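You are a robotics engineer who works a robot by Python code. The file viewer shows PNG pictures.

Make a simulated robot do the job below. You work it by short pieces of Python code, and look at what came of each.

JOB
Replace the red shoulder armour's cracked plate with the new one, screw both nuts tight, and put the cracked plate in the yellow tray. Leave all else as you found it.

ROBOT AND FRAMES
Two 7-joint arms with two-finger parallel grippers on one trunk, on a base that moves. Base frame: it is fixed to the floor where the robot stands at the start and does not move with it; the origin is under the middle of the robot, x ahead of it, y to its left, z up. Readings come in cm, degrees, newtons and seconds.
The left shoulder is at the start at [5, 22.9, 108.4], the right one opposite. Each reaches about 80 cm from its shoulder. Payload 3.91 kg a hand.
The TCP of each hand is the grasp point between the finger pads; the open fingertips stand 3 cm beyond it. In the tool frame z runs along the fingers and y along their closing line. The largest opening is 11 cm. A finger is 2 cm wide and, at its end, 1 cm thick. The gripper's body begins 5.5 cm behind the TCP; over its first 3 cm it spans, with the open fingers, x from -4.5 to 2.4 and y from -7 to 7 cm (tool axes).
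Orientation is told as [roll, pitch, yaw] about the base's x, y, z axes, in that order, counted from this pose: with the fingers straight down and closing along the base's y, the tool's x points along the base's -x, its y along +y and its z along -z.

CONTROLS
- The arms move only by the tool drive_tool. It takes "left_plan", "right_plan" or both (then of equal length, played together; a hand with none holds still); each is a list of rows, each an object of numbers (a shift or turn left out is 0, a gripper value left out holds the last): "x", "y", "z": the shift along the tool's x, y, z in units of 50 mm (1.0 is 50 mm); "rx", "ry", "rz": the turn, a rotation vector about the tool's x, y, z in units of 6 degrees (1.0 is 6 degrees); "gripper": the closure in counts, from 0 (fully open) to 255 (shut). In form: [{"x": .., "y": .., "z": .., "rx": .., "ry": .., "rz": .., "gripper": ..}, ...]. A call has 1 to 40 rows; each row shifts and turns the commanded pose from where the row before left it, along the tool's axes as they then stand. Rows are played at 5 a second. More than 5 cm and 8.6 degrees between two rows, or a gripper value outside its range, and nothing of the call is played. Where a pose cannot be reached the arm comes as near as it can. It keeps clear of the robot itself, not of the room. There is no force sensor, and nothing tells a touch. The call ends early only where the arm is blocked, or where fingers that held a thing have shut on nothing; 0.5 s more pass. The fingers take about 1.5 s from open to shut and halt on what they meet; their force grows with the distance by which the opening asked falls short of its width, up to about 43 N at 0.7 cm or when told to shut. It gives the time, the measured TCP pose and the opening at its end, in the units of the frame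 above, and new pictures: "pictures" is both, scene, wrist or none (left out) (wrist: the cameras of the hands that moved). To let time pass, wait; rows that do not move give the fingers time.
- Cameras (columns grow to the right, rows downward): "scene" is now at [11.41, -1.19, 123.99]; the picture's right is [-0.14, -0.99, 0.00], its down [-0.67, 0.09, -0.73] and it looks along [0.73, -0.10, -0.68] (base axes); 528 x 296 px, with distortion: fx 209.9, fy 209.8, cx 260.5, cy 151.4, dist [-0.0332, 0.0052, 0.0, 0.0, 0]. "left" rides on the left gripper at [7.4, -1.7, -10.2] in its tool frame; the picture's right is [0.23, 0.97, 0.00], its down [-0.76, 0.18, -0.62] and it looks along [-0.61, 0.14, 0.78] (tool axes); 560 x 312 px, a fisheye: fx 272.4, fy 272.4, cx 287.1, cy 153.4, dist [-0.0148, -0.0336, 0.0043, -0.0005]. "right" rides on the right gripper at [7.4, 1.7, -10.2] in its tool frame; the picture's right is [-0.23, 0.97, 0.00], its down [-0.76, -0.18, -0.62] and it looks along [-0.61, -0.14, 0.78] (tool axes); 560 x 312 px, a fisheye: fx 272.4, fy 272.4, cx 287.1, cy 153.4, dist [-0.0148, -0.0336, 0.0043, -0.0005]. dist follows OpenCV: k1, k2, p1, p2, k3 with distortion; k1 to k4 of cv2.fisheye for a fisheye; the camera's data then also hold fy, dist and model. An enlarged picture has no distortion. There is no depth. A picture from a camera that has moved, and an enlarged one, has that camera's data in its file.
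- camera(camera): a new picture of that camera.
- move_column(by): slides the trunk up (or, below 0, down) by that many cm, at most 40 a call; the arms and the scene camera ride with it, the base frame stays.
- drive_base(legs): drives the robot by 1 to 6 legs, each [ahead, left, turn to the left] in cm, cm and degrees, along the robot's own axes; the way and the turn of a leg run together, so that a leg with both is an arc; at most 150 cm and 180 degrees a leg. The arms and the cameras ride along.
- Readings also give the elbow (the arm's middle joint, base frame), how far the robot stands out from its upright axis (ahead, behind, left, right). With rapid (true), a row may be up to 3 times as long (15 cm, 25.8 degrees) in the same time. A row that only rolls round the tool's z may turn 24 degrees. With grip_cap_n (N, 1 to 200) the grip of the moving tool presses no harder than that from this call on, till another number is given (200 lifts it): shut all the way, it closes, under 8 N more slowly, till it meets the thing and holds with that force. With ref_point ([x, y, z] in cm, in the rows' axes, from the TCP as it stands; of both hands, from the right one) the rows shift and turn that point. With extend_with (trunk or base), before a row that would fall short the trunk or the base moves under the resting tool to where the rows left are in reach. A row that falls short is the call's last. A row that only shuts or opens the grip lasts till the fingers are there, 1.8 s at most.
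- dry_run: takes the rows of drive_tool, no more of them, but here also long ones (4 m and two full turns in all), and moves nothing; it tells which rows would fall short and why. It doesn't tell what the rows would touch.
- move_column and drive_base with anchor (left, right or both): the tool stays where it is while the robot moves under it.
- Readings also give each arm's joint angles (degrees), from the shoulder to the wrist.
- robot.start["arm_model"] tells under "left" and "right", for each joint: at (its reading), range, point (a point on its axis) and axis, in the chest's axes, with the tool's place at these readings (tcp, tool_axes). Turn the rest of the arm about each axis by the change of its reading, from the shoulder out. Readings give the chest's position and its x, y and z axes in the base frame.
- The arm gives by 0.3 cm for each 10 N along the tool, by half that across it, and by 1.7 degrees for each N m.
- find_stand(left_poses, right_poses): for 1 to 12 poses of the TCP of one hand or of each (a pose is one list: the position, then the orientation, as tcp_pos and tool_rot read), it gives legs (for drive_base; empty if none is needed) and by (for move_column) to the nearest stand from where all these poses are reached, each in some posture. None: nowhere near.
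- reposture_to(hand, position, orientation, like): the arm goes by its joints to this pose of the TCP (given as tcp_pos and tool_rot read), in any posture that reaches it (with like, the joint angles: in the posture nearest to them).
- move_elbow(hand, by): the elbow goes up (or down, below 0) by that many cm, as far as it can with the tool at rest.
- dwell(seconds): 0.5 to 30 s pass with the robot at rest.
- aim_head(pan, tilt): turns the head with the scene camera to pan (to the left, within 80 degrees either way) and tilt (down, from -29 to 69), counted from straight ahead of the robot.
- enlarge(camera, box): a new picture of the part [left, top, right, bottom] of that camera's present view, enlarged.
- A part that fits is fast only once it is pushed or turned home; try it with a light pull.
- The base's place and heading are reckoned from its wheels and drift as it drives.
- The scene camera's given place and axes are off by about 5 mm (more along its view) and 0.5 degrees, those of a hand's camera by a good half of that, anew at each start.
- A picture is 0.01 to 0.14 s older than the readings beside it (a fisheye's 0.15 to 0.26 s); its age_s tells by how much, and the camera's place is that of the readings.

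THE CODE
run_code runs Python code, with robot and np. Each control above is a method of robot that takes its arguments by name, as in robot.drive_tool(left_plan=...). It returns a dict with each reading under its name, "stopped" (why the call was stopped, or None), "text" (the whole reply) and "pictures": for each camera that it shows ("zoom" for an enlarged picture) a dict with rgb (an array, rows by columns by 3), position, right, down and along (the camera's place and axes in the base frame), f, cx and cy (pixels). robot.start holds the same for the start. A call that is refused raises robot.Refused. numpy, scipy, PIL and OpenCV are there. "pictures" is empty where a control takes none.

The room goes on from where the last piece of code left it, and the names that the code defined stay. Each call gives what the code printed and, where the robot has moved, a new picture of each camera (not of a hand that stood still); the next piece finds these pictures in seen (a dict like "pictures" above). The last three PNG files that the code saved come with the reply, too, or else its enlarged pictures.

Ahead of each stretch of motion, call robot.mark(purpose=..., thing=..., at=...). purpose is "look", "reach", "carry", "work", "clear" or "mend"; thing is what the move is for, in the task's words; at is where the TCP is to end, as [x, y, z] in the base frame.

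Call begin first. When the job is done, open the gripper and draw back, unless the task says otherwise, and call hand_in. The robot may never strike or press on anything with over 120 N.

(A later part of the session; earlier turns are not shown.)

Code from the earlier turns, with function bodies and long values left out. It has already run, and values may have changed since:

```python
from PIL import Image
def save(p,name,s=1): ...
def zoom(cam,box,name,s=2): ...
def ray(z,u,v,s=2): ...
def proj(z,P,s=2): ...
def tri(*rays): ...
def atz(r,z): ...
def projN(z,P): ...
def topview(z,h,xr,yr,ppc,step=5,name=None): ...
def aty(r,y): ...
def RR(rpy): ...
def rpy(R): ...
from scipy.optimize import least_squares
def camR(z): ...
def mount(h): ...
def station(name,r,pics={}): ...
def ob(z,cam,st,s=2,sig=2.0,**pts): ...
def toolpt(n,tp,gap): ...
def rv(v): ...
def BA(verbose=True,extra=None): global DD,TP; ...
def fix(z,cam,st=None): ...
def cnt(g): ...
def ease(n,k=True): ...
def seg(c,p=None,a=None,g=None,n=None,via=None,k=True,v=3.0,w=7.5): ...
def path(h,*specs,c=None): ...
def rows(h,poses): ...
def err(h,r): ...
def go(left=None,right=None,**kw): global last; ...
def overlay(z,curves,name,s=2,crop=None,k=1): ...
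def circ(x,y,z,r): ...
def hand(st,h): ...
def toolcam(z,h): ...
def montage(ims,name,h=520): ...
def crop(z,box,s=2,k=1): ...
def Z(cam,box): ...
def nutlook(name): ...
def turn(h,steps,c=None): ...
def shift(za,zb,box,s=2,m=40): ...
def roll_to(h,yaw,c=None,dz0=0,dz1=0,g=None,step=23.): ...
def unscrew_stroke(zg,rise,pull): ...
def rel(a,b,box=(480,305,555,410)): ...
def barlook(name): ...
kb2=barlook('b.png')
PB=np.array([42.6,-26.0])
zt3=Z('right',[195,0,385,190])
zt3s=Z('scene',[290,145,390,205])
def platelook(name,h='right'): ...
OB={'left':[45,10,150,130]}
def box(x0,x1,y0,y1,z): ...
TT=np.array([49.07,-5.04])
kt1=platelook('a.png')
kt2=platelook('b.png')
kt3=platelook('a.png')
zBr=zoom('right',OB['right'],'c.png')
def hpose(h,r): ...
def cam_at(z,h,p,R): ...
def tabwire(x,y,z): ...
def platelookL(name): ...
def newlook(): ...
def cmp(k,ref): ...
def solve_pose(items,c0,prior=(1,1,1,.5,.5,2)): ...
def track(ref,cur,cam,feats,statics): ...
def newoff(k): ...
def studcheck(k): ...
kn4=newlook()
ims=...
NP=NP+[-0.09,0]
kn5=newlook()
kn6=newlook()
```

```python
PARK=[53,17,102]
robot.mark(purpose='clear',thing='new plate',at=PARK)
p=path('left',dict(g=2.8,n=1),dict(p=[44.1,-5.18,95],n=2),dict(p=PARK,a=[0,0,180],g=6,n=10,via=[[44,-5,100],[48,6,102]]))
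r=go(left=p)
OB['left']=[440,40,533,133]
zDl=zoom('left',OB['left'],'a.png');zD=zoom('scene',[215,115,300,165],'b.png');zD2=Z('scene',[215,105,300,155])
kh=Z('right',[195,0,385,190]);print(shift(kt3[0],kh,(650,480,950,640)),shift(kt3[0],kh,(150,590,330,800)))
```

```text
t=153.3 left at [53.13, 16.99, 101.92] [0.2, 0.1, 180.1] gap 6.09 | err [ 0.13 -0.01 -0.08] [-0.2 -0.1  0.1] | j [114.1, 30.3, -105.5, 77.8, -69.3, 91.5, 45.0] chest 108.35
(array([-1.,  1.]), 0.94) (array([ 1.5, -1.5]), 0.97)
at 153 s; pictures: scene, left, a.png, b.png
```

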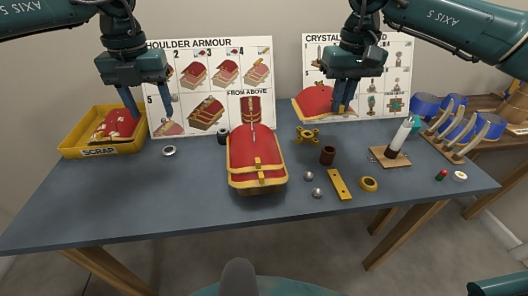

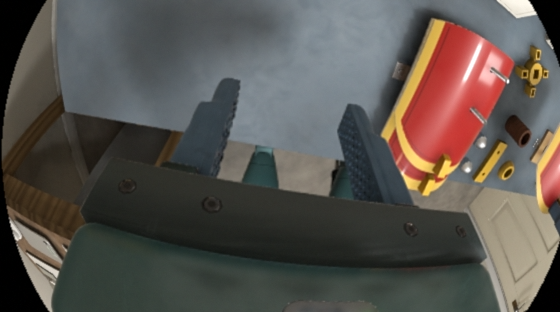

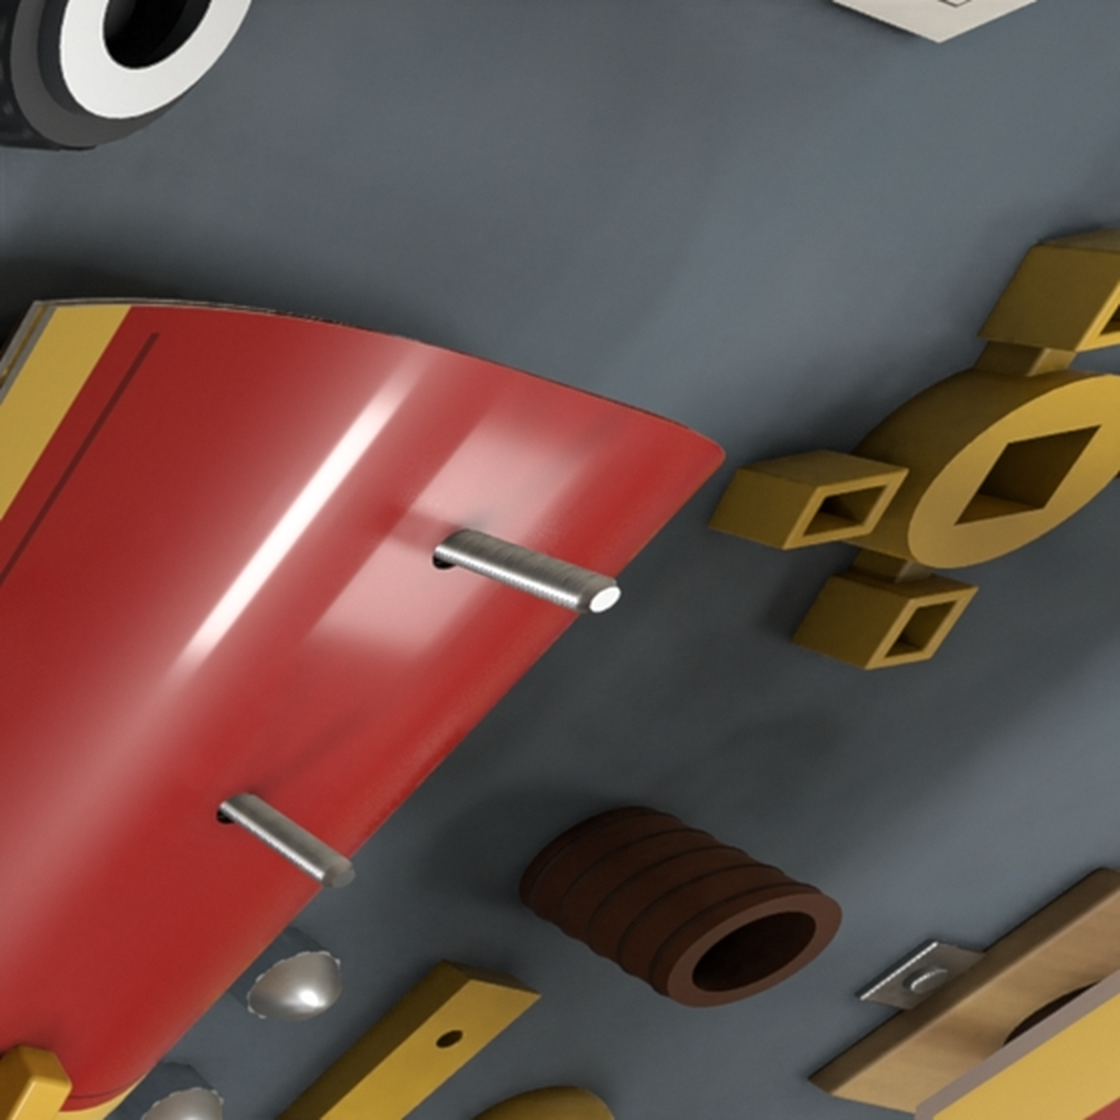

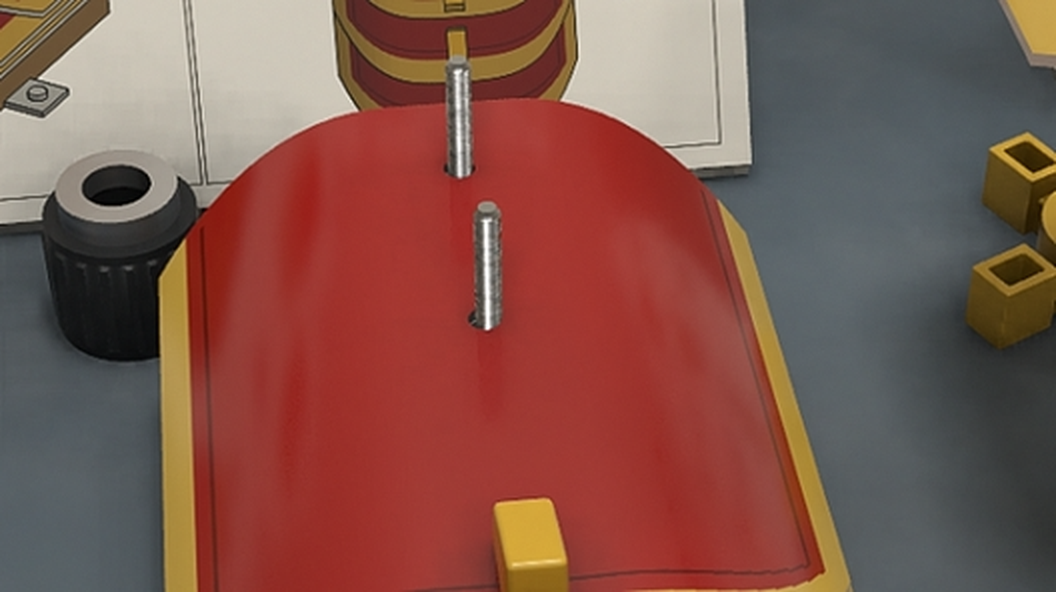

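```python
robot.mark(purpose='carry',thing='top plate',at=[*TT,92.15])
p=path('right',dict(p=[*TT,95.4],n=13,via=[[49.2,-8,102.5],[*TT,102.5],[*TT,100]]),dict(n=1))
r=go(right=p)
def toplook():
    return Z('right',[195,0,385,190]),Z('left',OB['left']),Z('scene',[215,105,300,155])
kt4=toplook();save(kt4[1],'a.png',2)
im=Image.new('RGB',(1056,1184));im.paste(crop(kt3[2],(0,0,1056,592)),(0,0));im.paste(crop(kt4[2],(0,0,1056,592)),(0,592));im.save('b.png')
```

```text
t=156.3 right at [49.02, -5.13, 95.5] [0.1, 0.0, -0.2] gap 1.07 | err [-0.05 -0.09  0.1 ] [ 0.1 -0.  -0.2] | j [99.3, 19.7, -92.0, 84.4, -81.3, 91.9, -115.0] chest 108.38
at 156 s; pictures: scene, right, a.png, b.png
```

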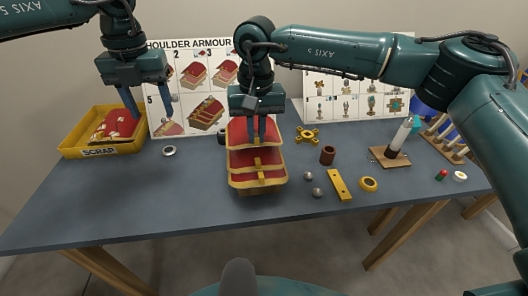

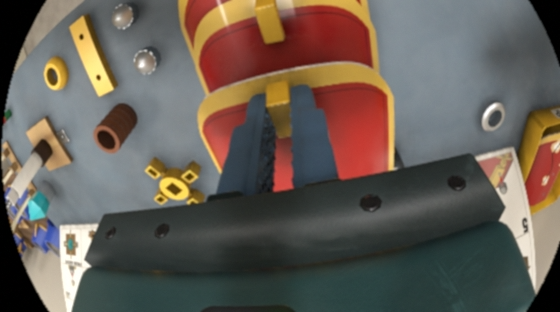

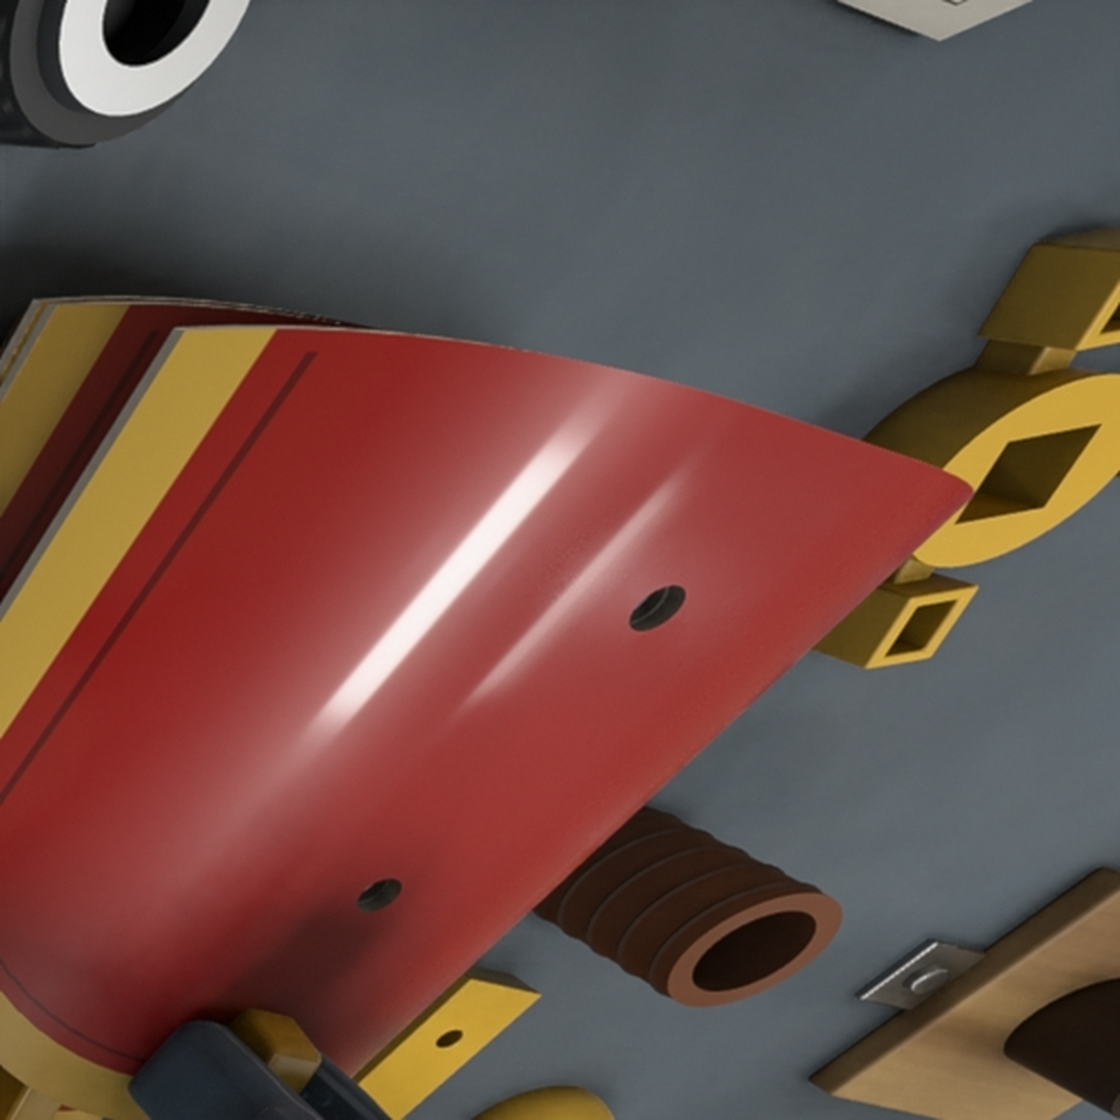

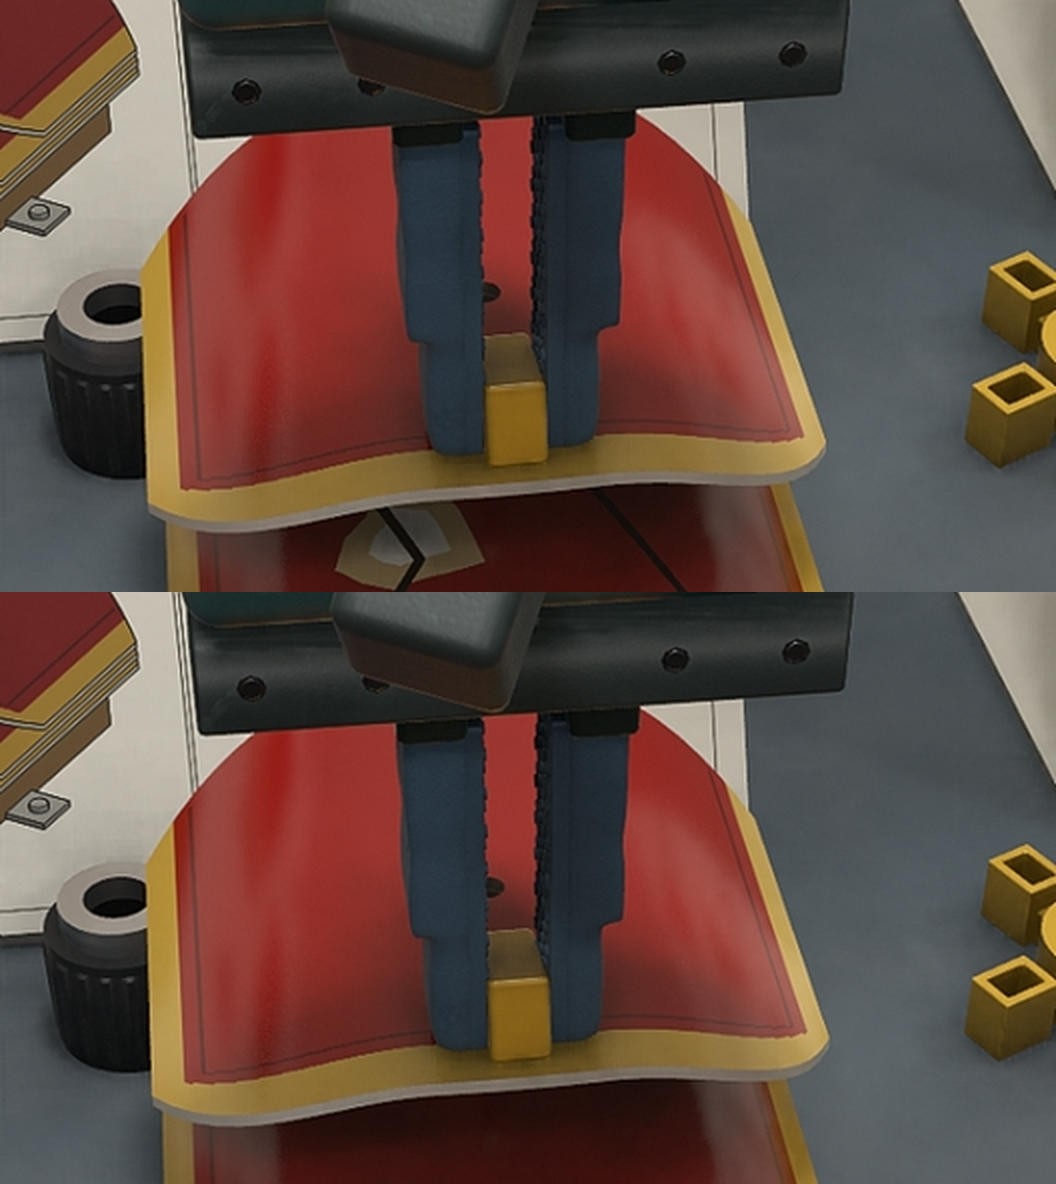

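```python
Ls=fix(zDl,'left');Ss=fix(zD2,'scene');Sd=fix(zD,'scene')
LT=[(339,874),(604,599)]
STIP=[proj(Ss,atz(ray(Sd,*t),91.7)) for t in[(486.5,206.5),(457.5,60.5)]]
TIP=[tri(ray(Ss,*STIP[i]),ray(Ls,*LT[i])) for i in(0,1)];print(TIP,STIP)
def hole_off(i,k,lpx,spx=None,dy=None):
    sl=np.mean([shift(zDl,k[1],b,m=20)[0] for b in[(1000,230,1110,340),(850,930,990,1010),(30,10,240,140)]],0)
    ss=np.mean([shift(zD2,k[2],b,m=20)[0] for b in[(960,250,1050,470),(10,180,130,470)]],0)
    T=TIP[i][0]
    def f(d):
        o=[proj(Ls,T+d)-proj(Ls,T)-(np.array(lpx)-sl-LT[i])]
        if spx is not None: o.append(proj(Ss,T+d)-proj(Ss,T)-(np.array(spx)-ss-STIP[i]))
        else: o.append([100*(d[1]-dy)])
        return np.concatenate(o)
    s=least_squares(f,np.zeros(3));return s.x.round(3),s.fun.round(1)
print(hole_off(0,kt4,(379.5,894.5),(487,295)))
for dy in(-0.1,0): print(hole_off(1,kt4,(657.5,608),dy=dy))
it=track(kt3[2],kt4[2],'scene',[(165,495,28,88.8),(810,440,28,88.8),(165,245,26,89.0),(728,200,22,89),(517,440,30,92.5)],[(960,250,1050,470),(10,180,130,470)])
solve_pose(it,np.array([56.1,-5.15,92.2]),prior=(.05,1,1,.3,.4,2))
montage([overlay(Ss,[[atz(ray(Ss,*t),91.7)] for t in STIP],None,crop=(430,150,530,360),k=4),crop(kt4[2],(430,150,530,360),k=4),crop(kt2[2],(430,150,530,360),k=4),overlay(Ls,[[atz(ray(Ls,*t),91.7)] for t in LT],None,crop=(280,820,420,930),k=4)],'a.png',h=630)
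```

```text
[(array([53.09, -5.06, 91.75]), array([0.05, 0.05])), (array([58.61, -5.08, 91.8 ]), array([0.01, 0.01]))] [array([486.55361382, 325.67774539]), array([457.65272851, 180.01950122])]
(array([ 0.062, -0.066,  0.86 ]), array([-2.2, -0.6,  2. , -2.8]))
(array([ 0.113, -0.1  ,  0.761]), array([-0.,  0.,  0.]))
(array([ 0.118, -0.   ,  0.841]), array([-0.,  0., -0.]))
scene static [(array([-0.5,  1. ]), 1.0), (array([0., 1.]), 1.0)]
   (165, 495) [4.5 1.5] 0.99
   (810, 440) [3.  3.5] 1.0
   (165, 245) [5. 2.] 1.0
   (728, 200) [ 0. -2.] 0.96
   (517, 440) [3. 3.] 0.97
offset [ 0.063 -0.077 -0.08  -0.116 -0.354  0.032] sd [0.037 0.01  0.031 0.092 0.098 0.076] res [-0.3  1.1 -0.8 -2.8 -2.1 -1.2  2.8  2.5  0.5  0.7]
at 156 s; pictures: a.png
```

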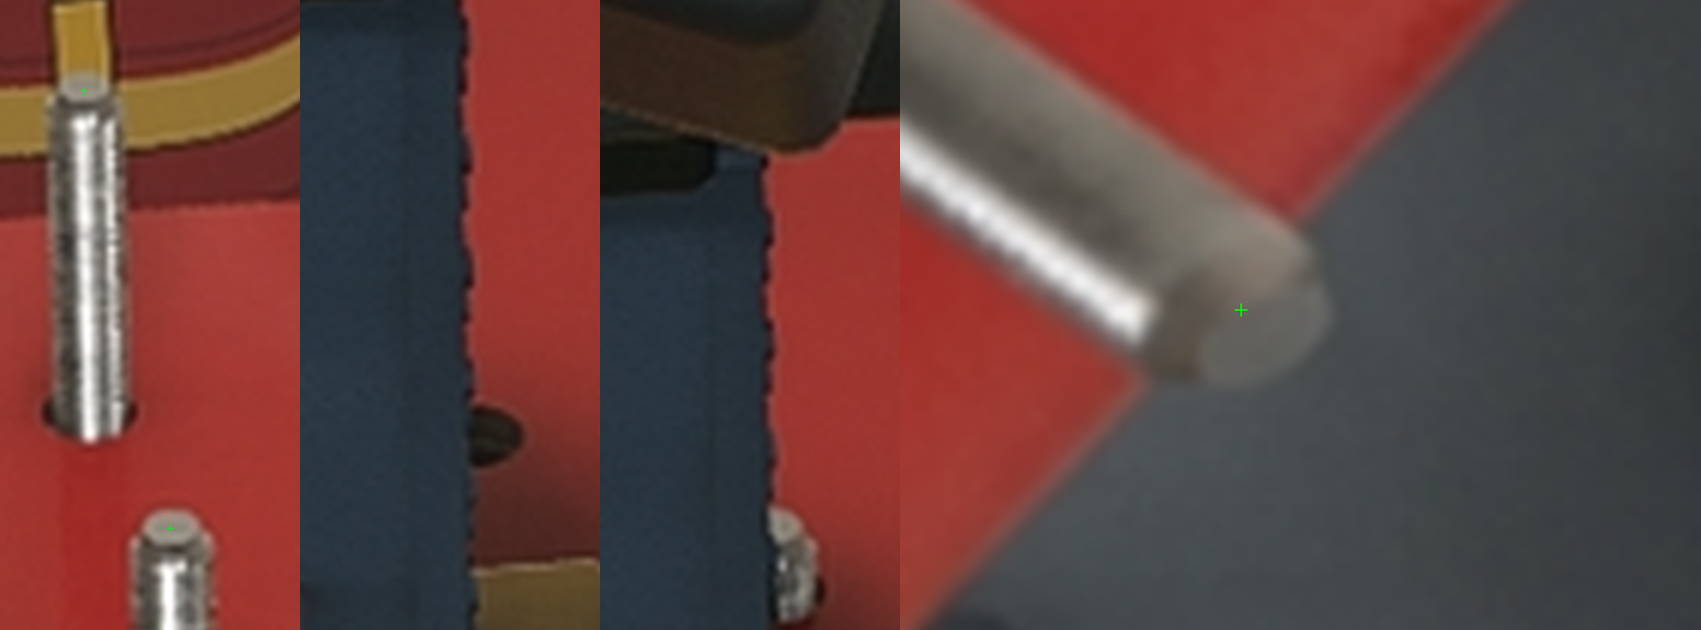

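```python
LT[0]=(343,878);TIP=[tri(ray(Ss,*STIP[i]),ray(Ls,*LT[i])) for i in(0,1)];print(TIP)
print(hole_off(0,kt4,(379.5,894.5),(487,295)))
TP2=TT+[-0.1,0.07]
r=go(right=path('right',dict(p=[*TP2,95.08],n=2),dict(n=1)));kt5=toplook()
s1=shift(kt4[1],kt5[1],(350,870,410,920));s2=shift(kt4[1],kt5[1],(620,578,695,640));s3=shift(kt4[2],kt5[2],(485,380,560,480));print(s1,s2,s3)
o=hole_off(0,kt5,np.array((379.5,894.5))+s1[0],np.array((487,295))+s3[0]*0.95);print(o,hole_off(1,kt5,np.array((657.5,608))+s2[0],dy=o[0][1]))
montage([crop(kt5[1],(300,540,740,960)),crop(kt5[2],(430,240,560,360),k=4)],'a.png')
```

```text
[(array([53.05, -5.08, 91.82]), array([0.01, 0.01])), (array([58.61, -5.08, 91.8 ]), array([0.01, 0.01]))]
(array([ 0.095, -0.04 ,  0.787]), array([-0.7, -0.2,  0.6, -0.9]))
t=157.0 right at [48.92, -5.17, 95.23] [0.1, 0.0, -0.2] gap 1.07 | err [-0.05 -0.2   0.15] [ 0.1 -0.  -0.2] | j [99.1, 19.7, -92.1, 84.9, -81.5, 91.6, -114.7] chest 108.38
(array([-15. ,  -4.5]), 0.99) (array([-21.5,  -1.5]), 0.99) (array([-1. , 16.5]), 0.99)
(array([ 0.007, -0.03 ,  0.476]), array([-2. , -0.6,  1.8, -2.5])) (array([ 0.038, -0.03 ,  0.521]), array([-0.,  0.,  0.]))
at 157 s; pictures: scene, right, a.png
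```

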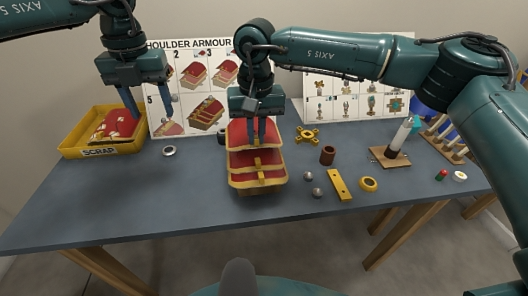

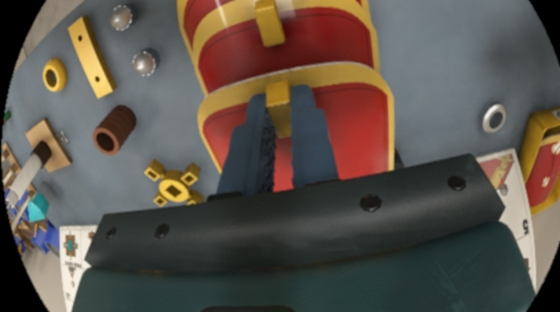

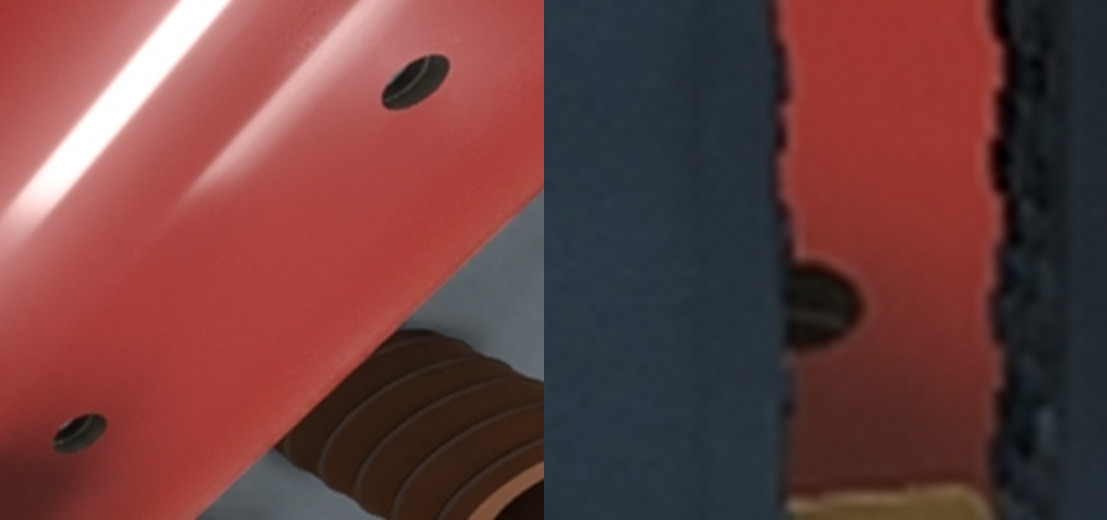

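```python
r=go(right=path('right',dict(p=[*TP2,94.2],n=3,k=False)));kt6=toplook()
montage([crop(kt6[1],(260,540,740,960)),crop(kt6[2],(430,240,560,380),k=4)],'a.png')
```

```text
t=157.9 right at [48.9, -5.07, 94.18] [0.0, 0.1, -0.2] gap 1.07 | err [-0.07 -0.1  -0.02] [ 0.   0.1 -0.2] | j [98.3, 19.7, -92.6, 85.1, -82.2, 90.9, -114.6] chest 108.38
at 158 s; pictures: scene, right, a.png
```

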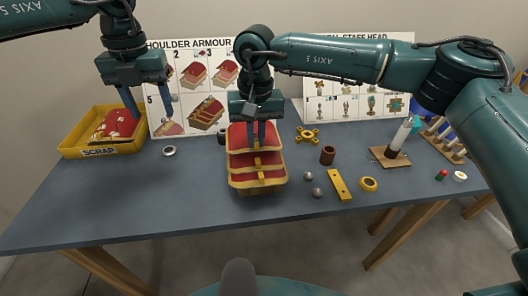

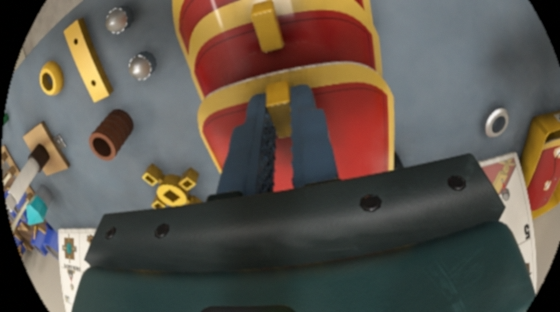

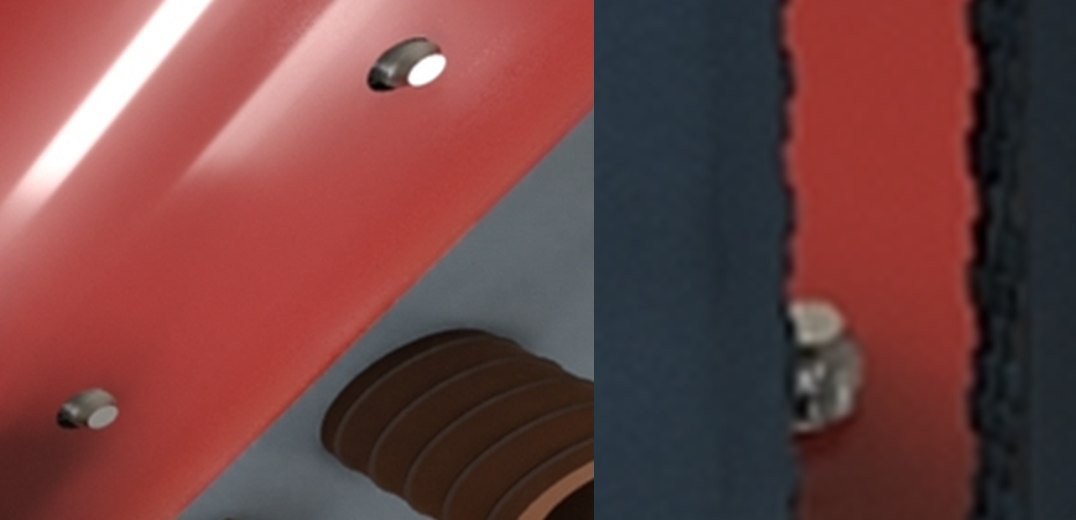

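```python
TP3=TP2+[0.05,-0.02]
r=go(right=path('right',dict(p=[*TP3,92.08],n=5)));kt7=toplook()
s=shift(kt1[2],kt7[2],(485,510,560,590))[0]-shift(kt1[2],kt7[2],(960,250,1050,470))[0];print(s);assert abs(s[1])<6
robot.mark(purpose='clear',thing='top plate',at=[*TP3,95.3])
go(right=path('right',dict(g=2.8,n=1),dict(p=[*TP3,95.3],n=2)))
robot.mark(purpose='reach',thing='clamp bar',at=[*PB,83.1])
r=go(right=path('right',dict(p=[*PB,85.5],g=3.9,n=12,via=[[47.5,-7,99],[43,-24,98],[*PB,93]]),dict(p=[*PB,83.1],n=3)))
zE=zoom('scene',[215,115,300,165],'b.png');zEl=zoom('left',OB['left'],'c.png')
zt4=Z('right',[195,0,385,190]);montage([crop(zt3,(150,0,970,1120)),crop(zt4,(150,0,970,1120))],'a.png')
print(shift(kb2[0],zt4,(380,400,510,530)),shift(kb2[0],zt4,(530,890,630,980)))
```

```text
t=159.2 right at [48.92, -5.06, 92.31] [0.1, -0.1, -0.1] gap 1.07 | err [-0.1  -0.07  0.23] [ 0.1 -0.1 -0.1] | j [96.4, 19.8, -93.6, 85.5, -83.9, 88.9, -114.4] chest 108.38
[-3.  0.]
t=160.6 right at [49.0, -5.13, 95.59] [0.1, -0.1, -0.2] gap 2.74 | err [-0.02 -0.14  0.29] [ 0.1 -0.1 -0.2] | j [99.1, 19.7, -91.7, 84.6, -81.6, 92.0, -114.8] chest 108.38
t=163.9 right at [42.57, -26.13, 83.24] [0.0, 0.1, -0.1] gap 3.75 | err [-0.03 -0.13  0.14] [ 0.   0.1 -0.1] | j [87.9, 58.3, -98.9, 110.1, -94.7, 80.3, -127.6] chest 108.46
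(array([ -0.5, -19.5]), 0.96) (array([ -6., -31.]), 0.91)
at 164 s; pictures: scene, right, b.png, c.png, a.png
```

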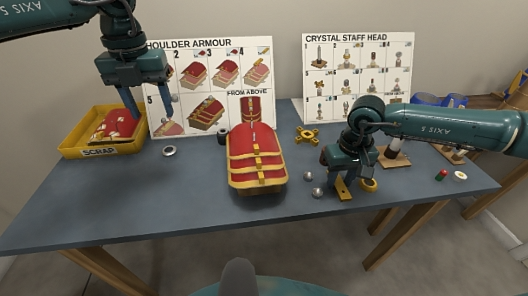

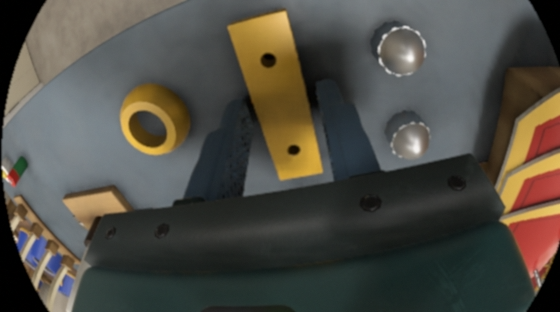

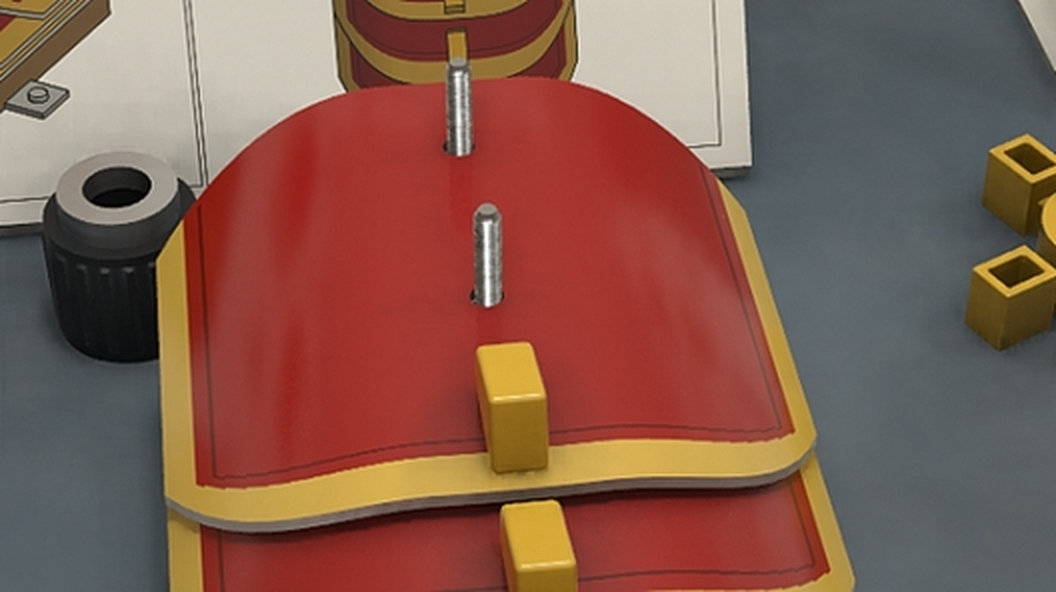

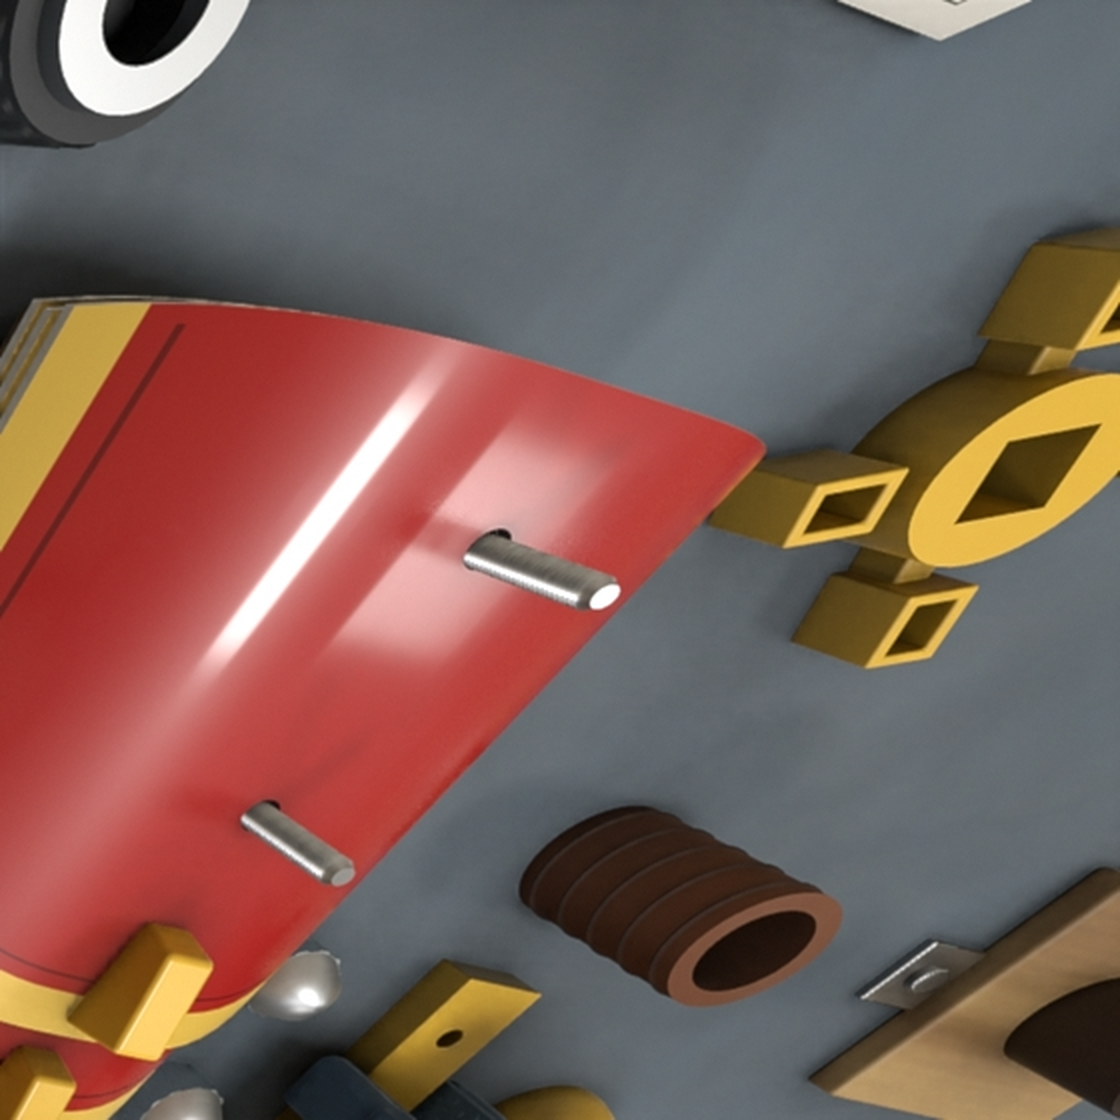

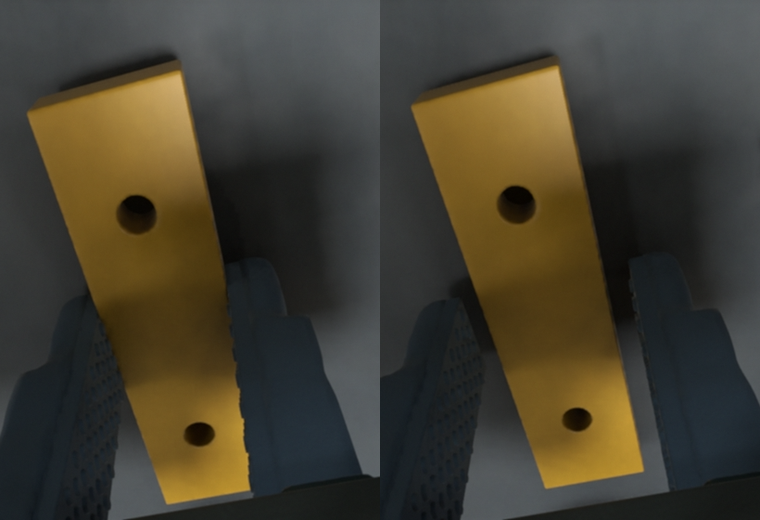

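```python
def barpose(z):
    T=toolcam(z,'right')
    a=np.array([445,463])+shift(kb2[0],z,(380,400,510,530),m=50)[0];b=np.array([580,934])+shift(kb2[0],z,(530,890,630,980),m=50)[0]
    def at(px,h): o,d=ray(T,*px);return o+d*(h-o[2])/d[2]
    from scipy.optimize import brentq
    h=brentq(lambda h:np.linalg.norm(at(a,h)-at(b,h))-5.6,-2,8);return at(a,h).round(2),at(b,h).round(2)
print(barpose(kb2[0]),barpose(zt3),barpose(zt4),zt3['position'],zt4['position'])
```

```text
(array([ 2.83, -0.02,  1.97]), array([-2.77,  0.01,  1.97])) (array([ 2.81, -0.02,  1.99]), array([-2.79, -0.01,  1.99])) (array([ 2.79, -0.07,  2.61]), array([-2.81, -0.06,  2.61])) [ 35.45 -24.43  93.37] [ 35.36 -24.36  93.34]
at 164 s; pictures: none, as the robot has not moved
```

```python
zt4s=Z('scene',[290,145,390,205]);im=Image.new('RGB',(1056,1184));im.paste(crop(zt3s,(0,0,1056,592)),(0,0));im.paste(crop(zt4s,(0,0,1056,592)),(0,592));im.save('a.png')
zt4n=zoom('right',[330,10,480,170],'b.png');save(zt4,'c.png',2)
```

```text
at 164 s; pictures: a.png, b.png, c.png
```

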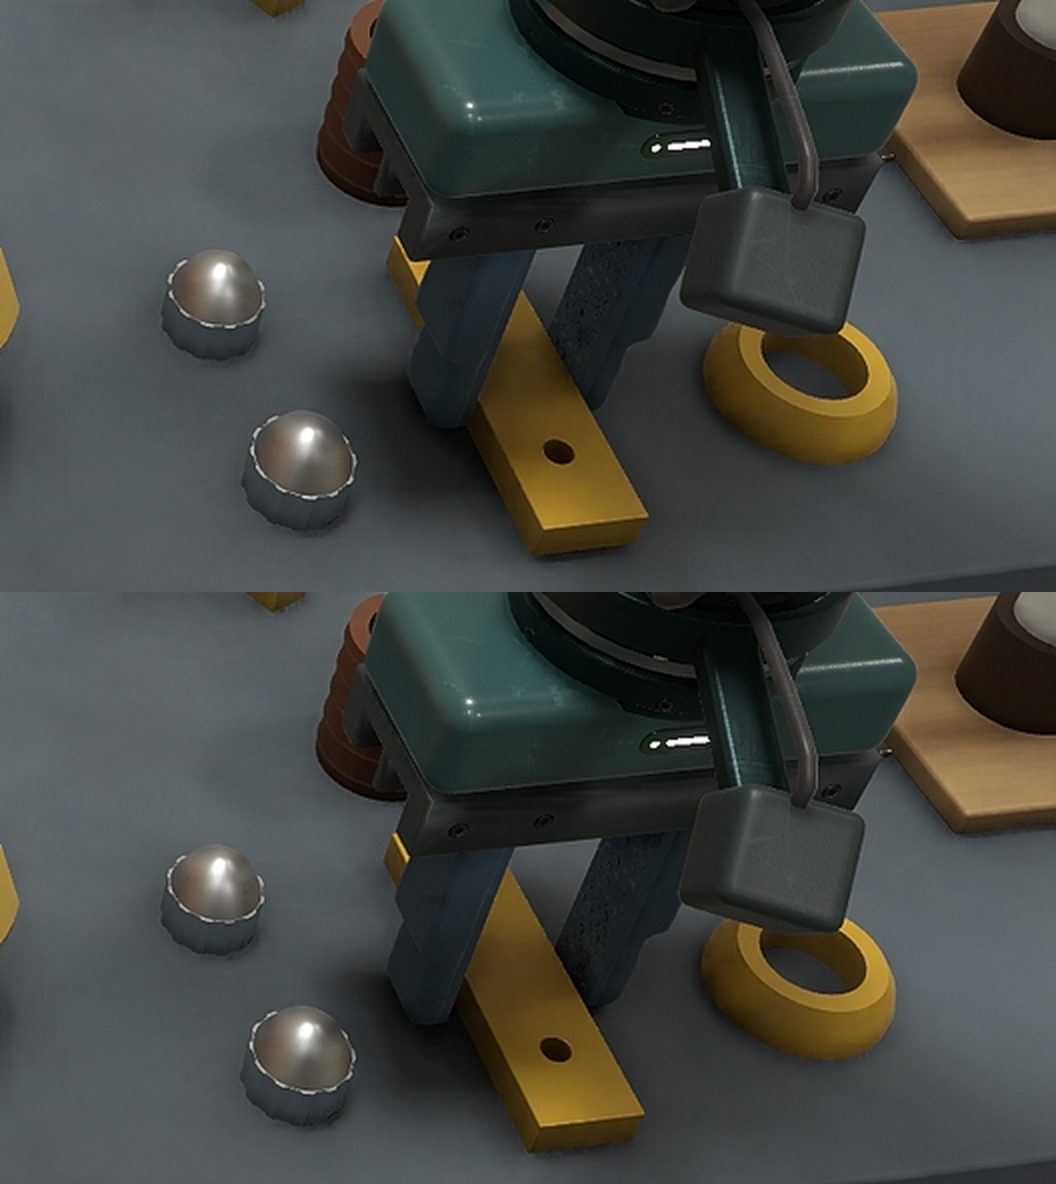

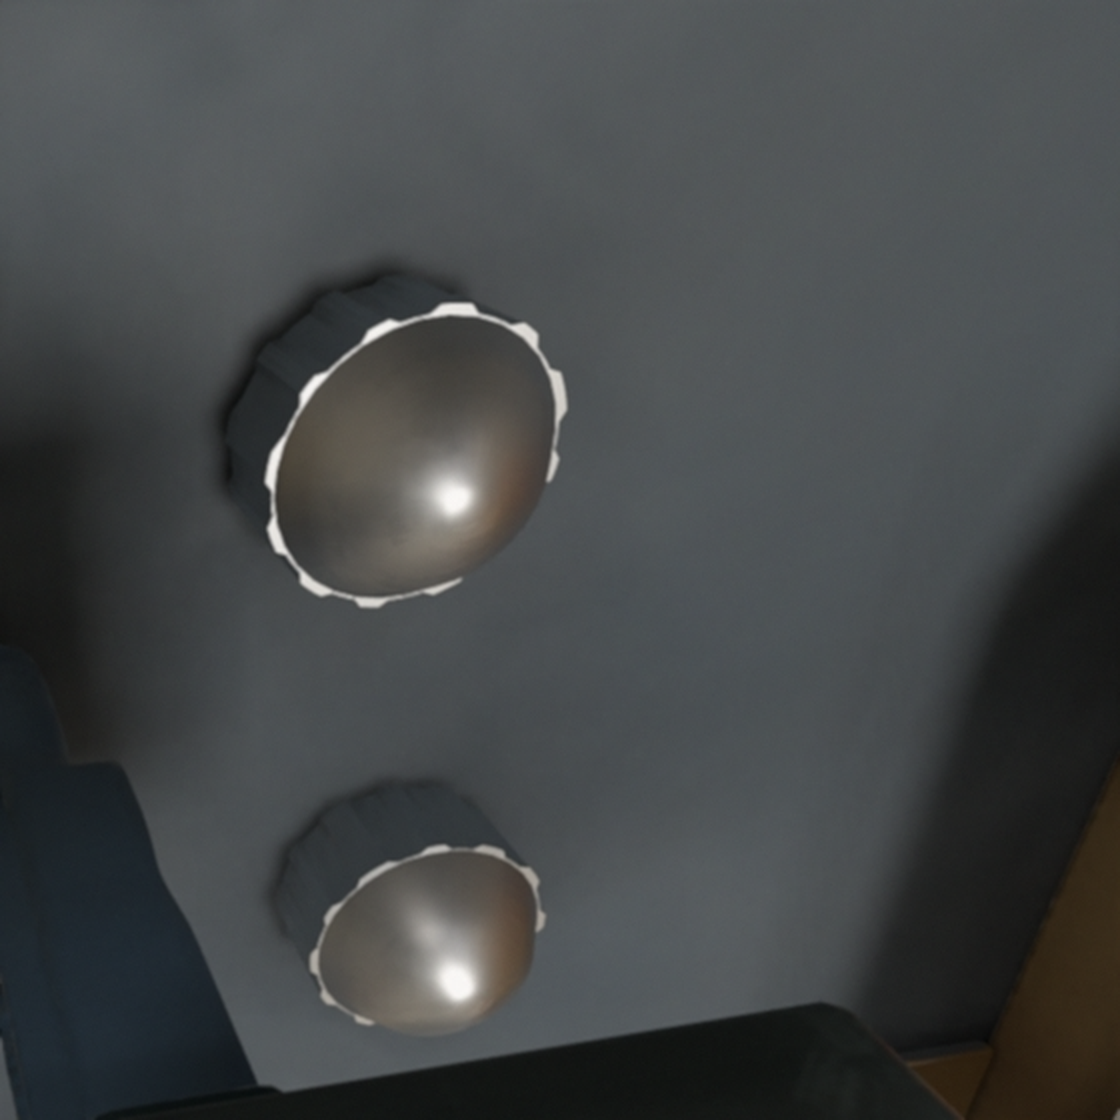

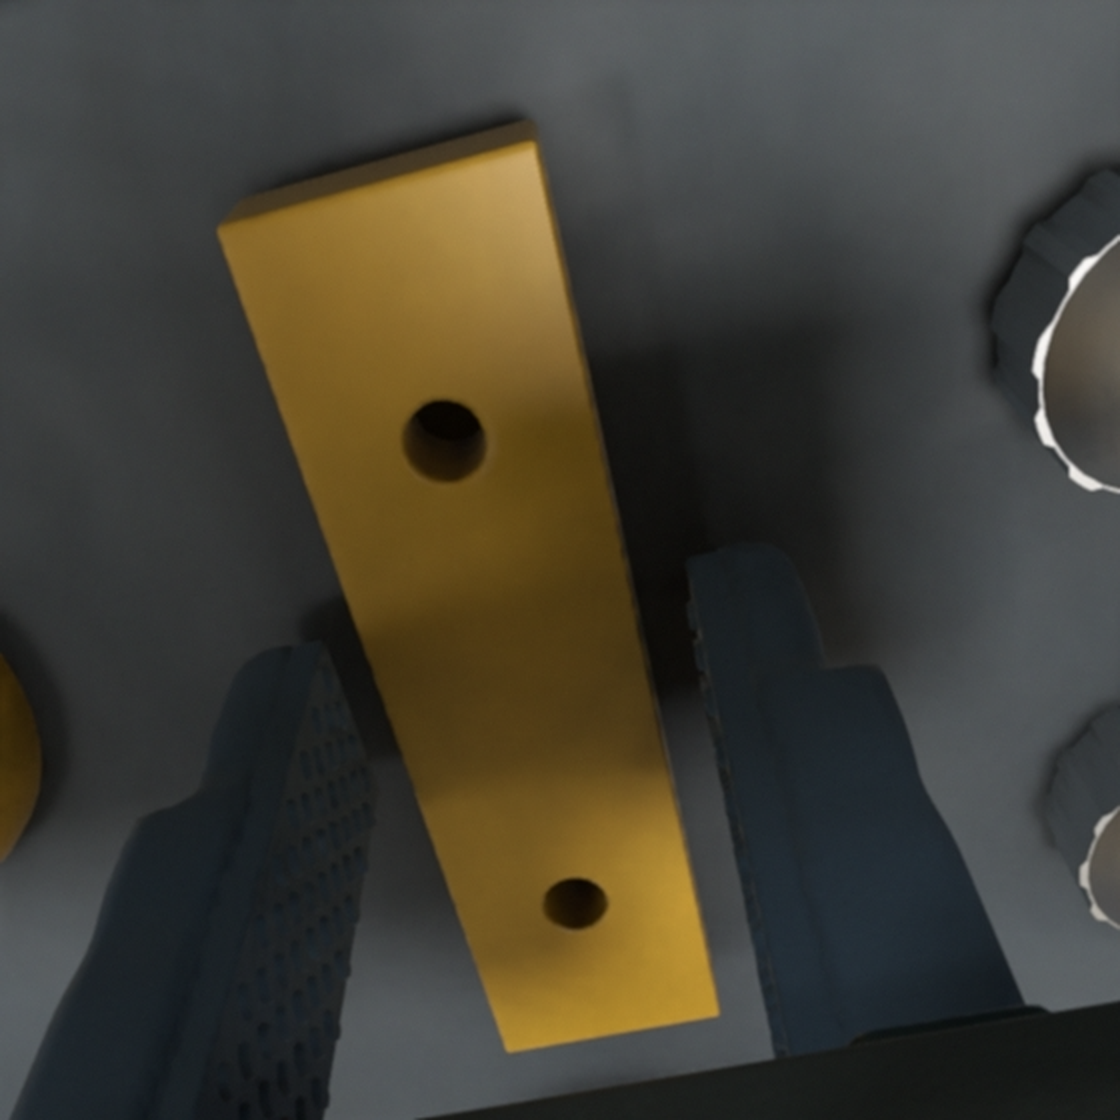

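```python
r=go(right=path('right',dict(p=[*PB,83.0],g=3.3,n=1),dict(g=0,n=1)))
zt5=Z('right',[195,0,385,190]);bp=barpose(zt5);print(bp);assert 2.5<r['right_finger_gap']<2.85 and bp[0][2]<2.3
BAR2=np.array([56.15+(bp[0][0]-2.83),-5.08])
robot.mark(purpose='carry',thing='clamp bar',at=[*BAR2,92.2])
r=go(right=path('right',dict(p=[*PB,86.5],n=3,k=False),dict(p=[*BAR2,95.35],n=13,via=[[*PB,95],[44,-22,99],[55,-7,99],[*BAR2,98.5]]),dict(n=1)))
kb3=toplook();print(barpose(kb3[0]));save(kb3[1],'a.png',2);save(kb3[2],'b.png',2)
```

```text
t=164.9 right at [42.57, -26.12, 83.19] [0.0, 0.1, -0.1] gap 2.65 | err [-0.03 -0.12  0.19] [ 0.   0.1 -0.1] | j [87.8, 58.3, -99.0, 110.1, -94.8, 80.2, -127.6] chest 108.46
(array([ 2.8 , -0.02,  2.09]), array([-2.8 , -0.02,  2.09]))
t=168.5 right at [56.07, -5.09, 95.45] [0.0, 0.0, -0.1] gap 2.65 | err [-0.05 -0.01  0.1 ] [ 0.   0.  -0.1] | j [98.3, 11.3, -92.6, 61.8, -82.3, 92.9, -129.4] chest 108.33
(array([ 2.81, -0.02,  2.07]), array([-2.79,  0.01,  2.07]))
at 169 s; pictures: scene, right, a.png, b.png
```

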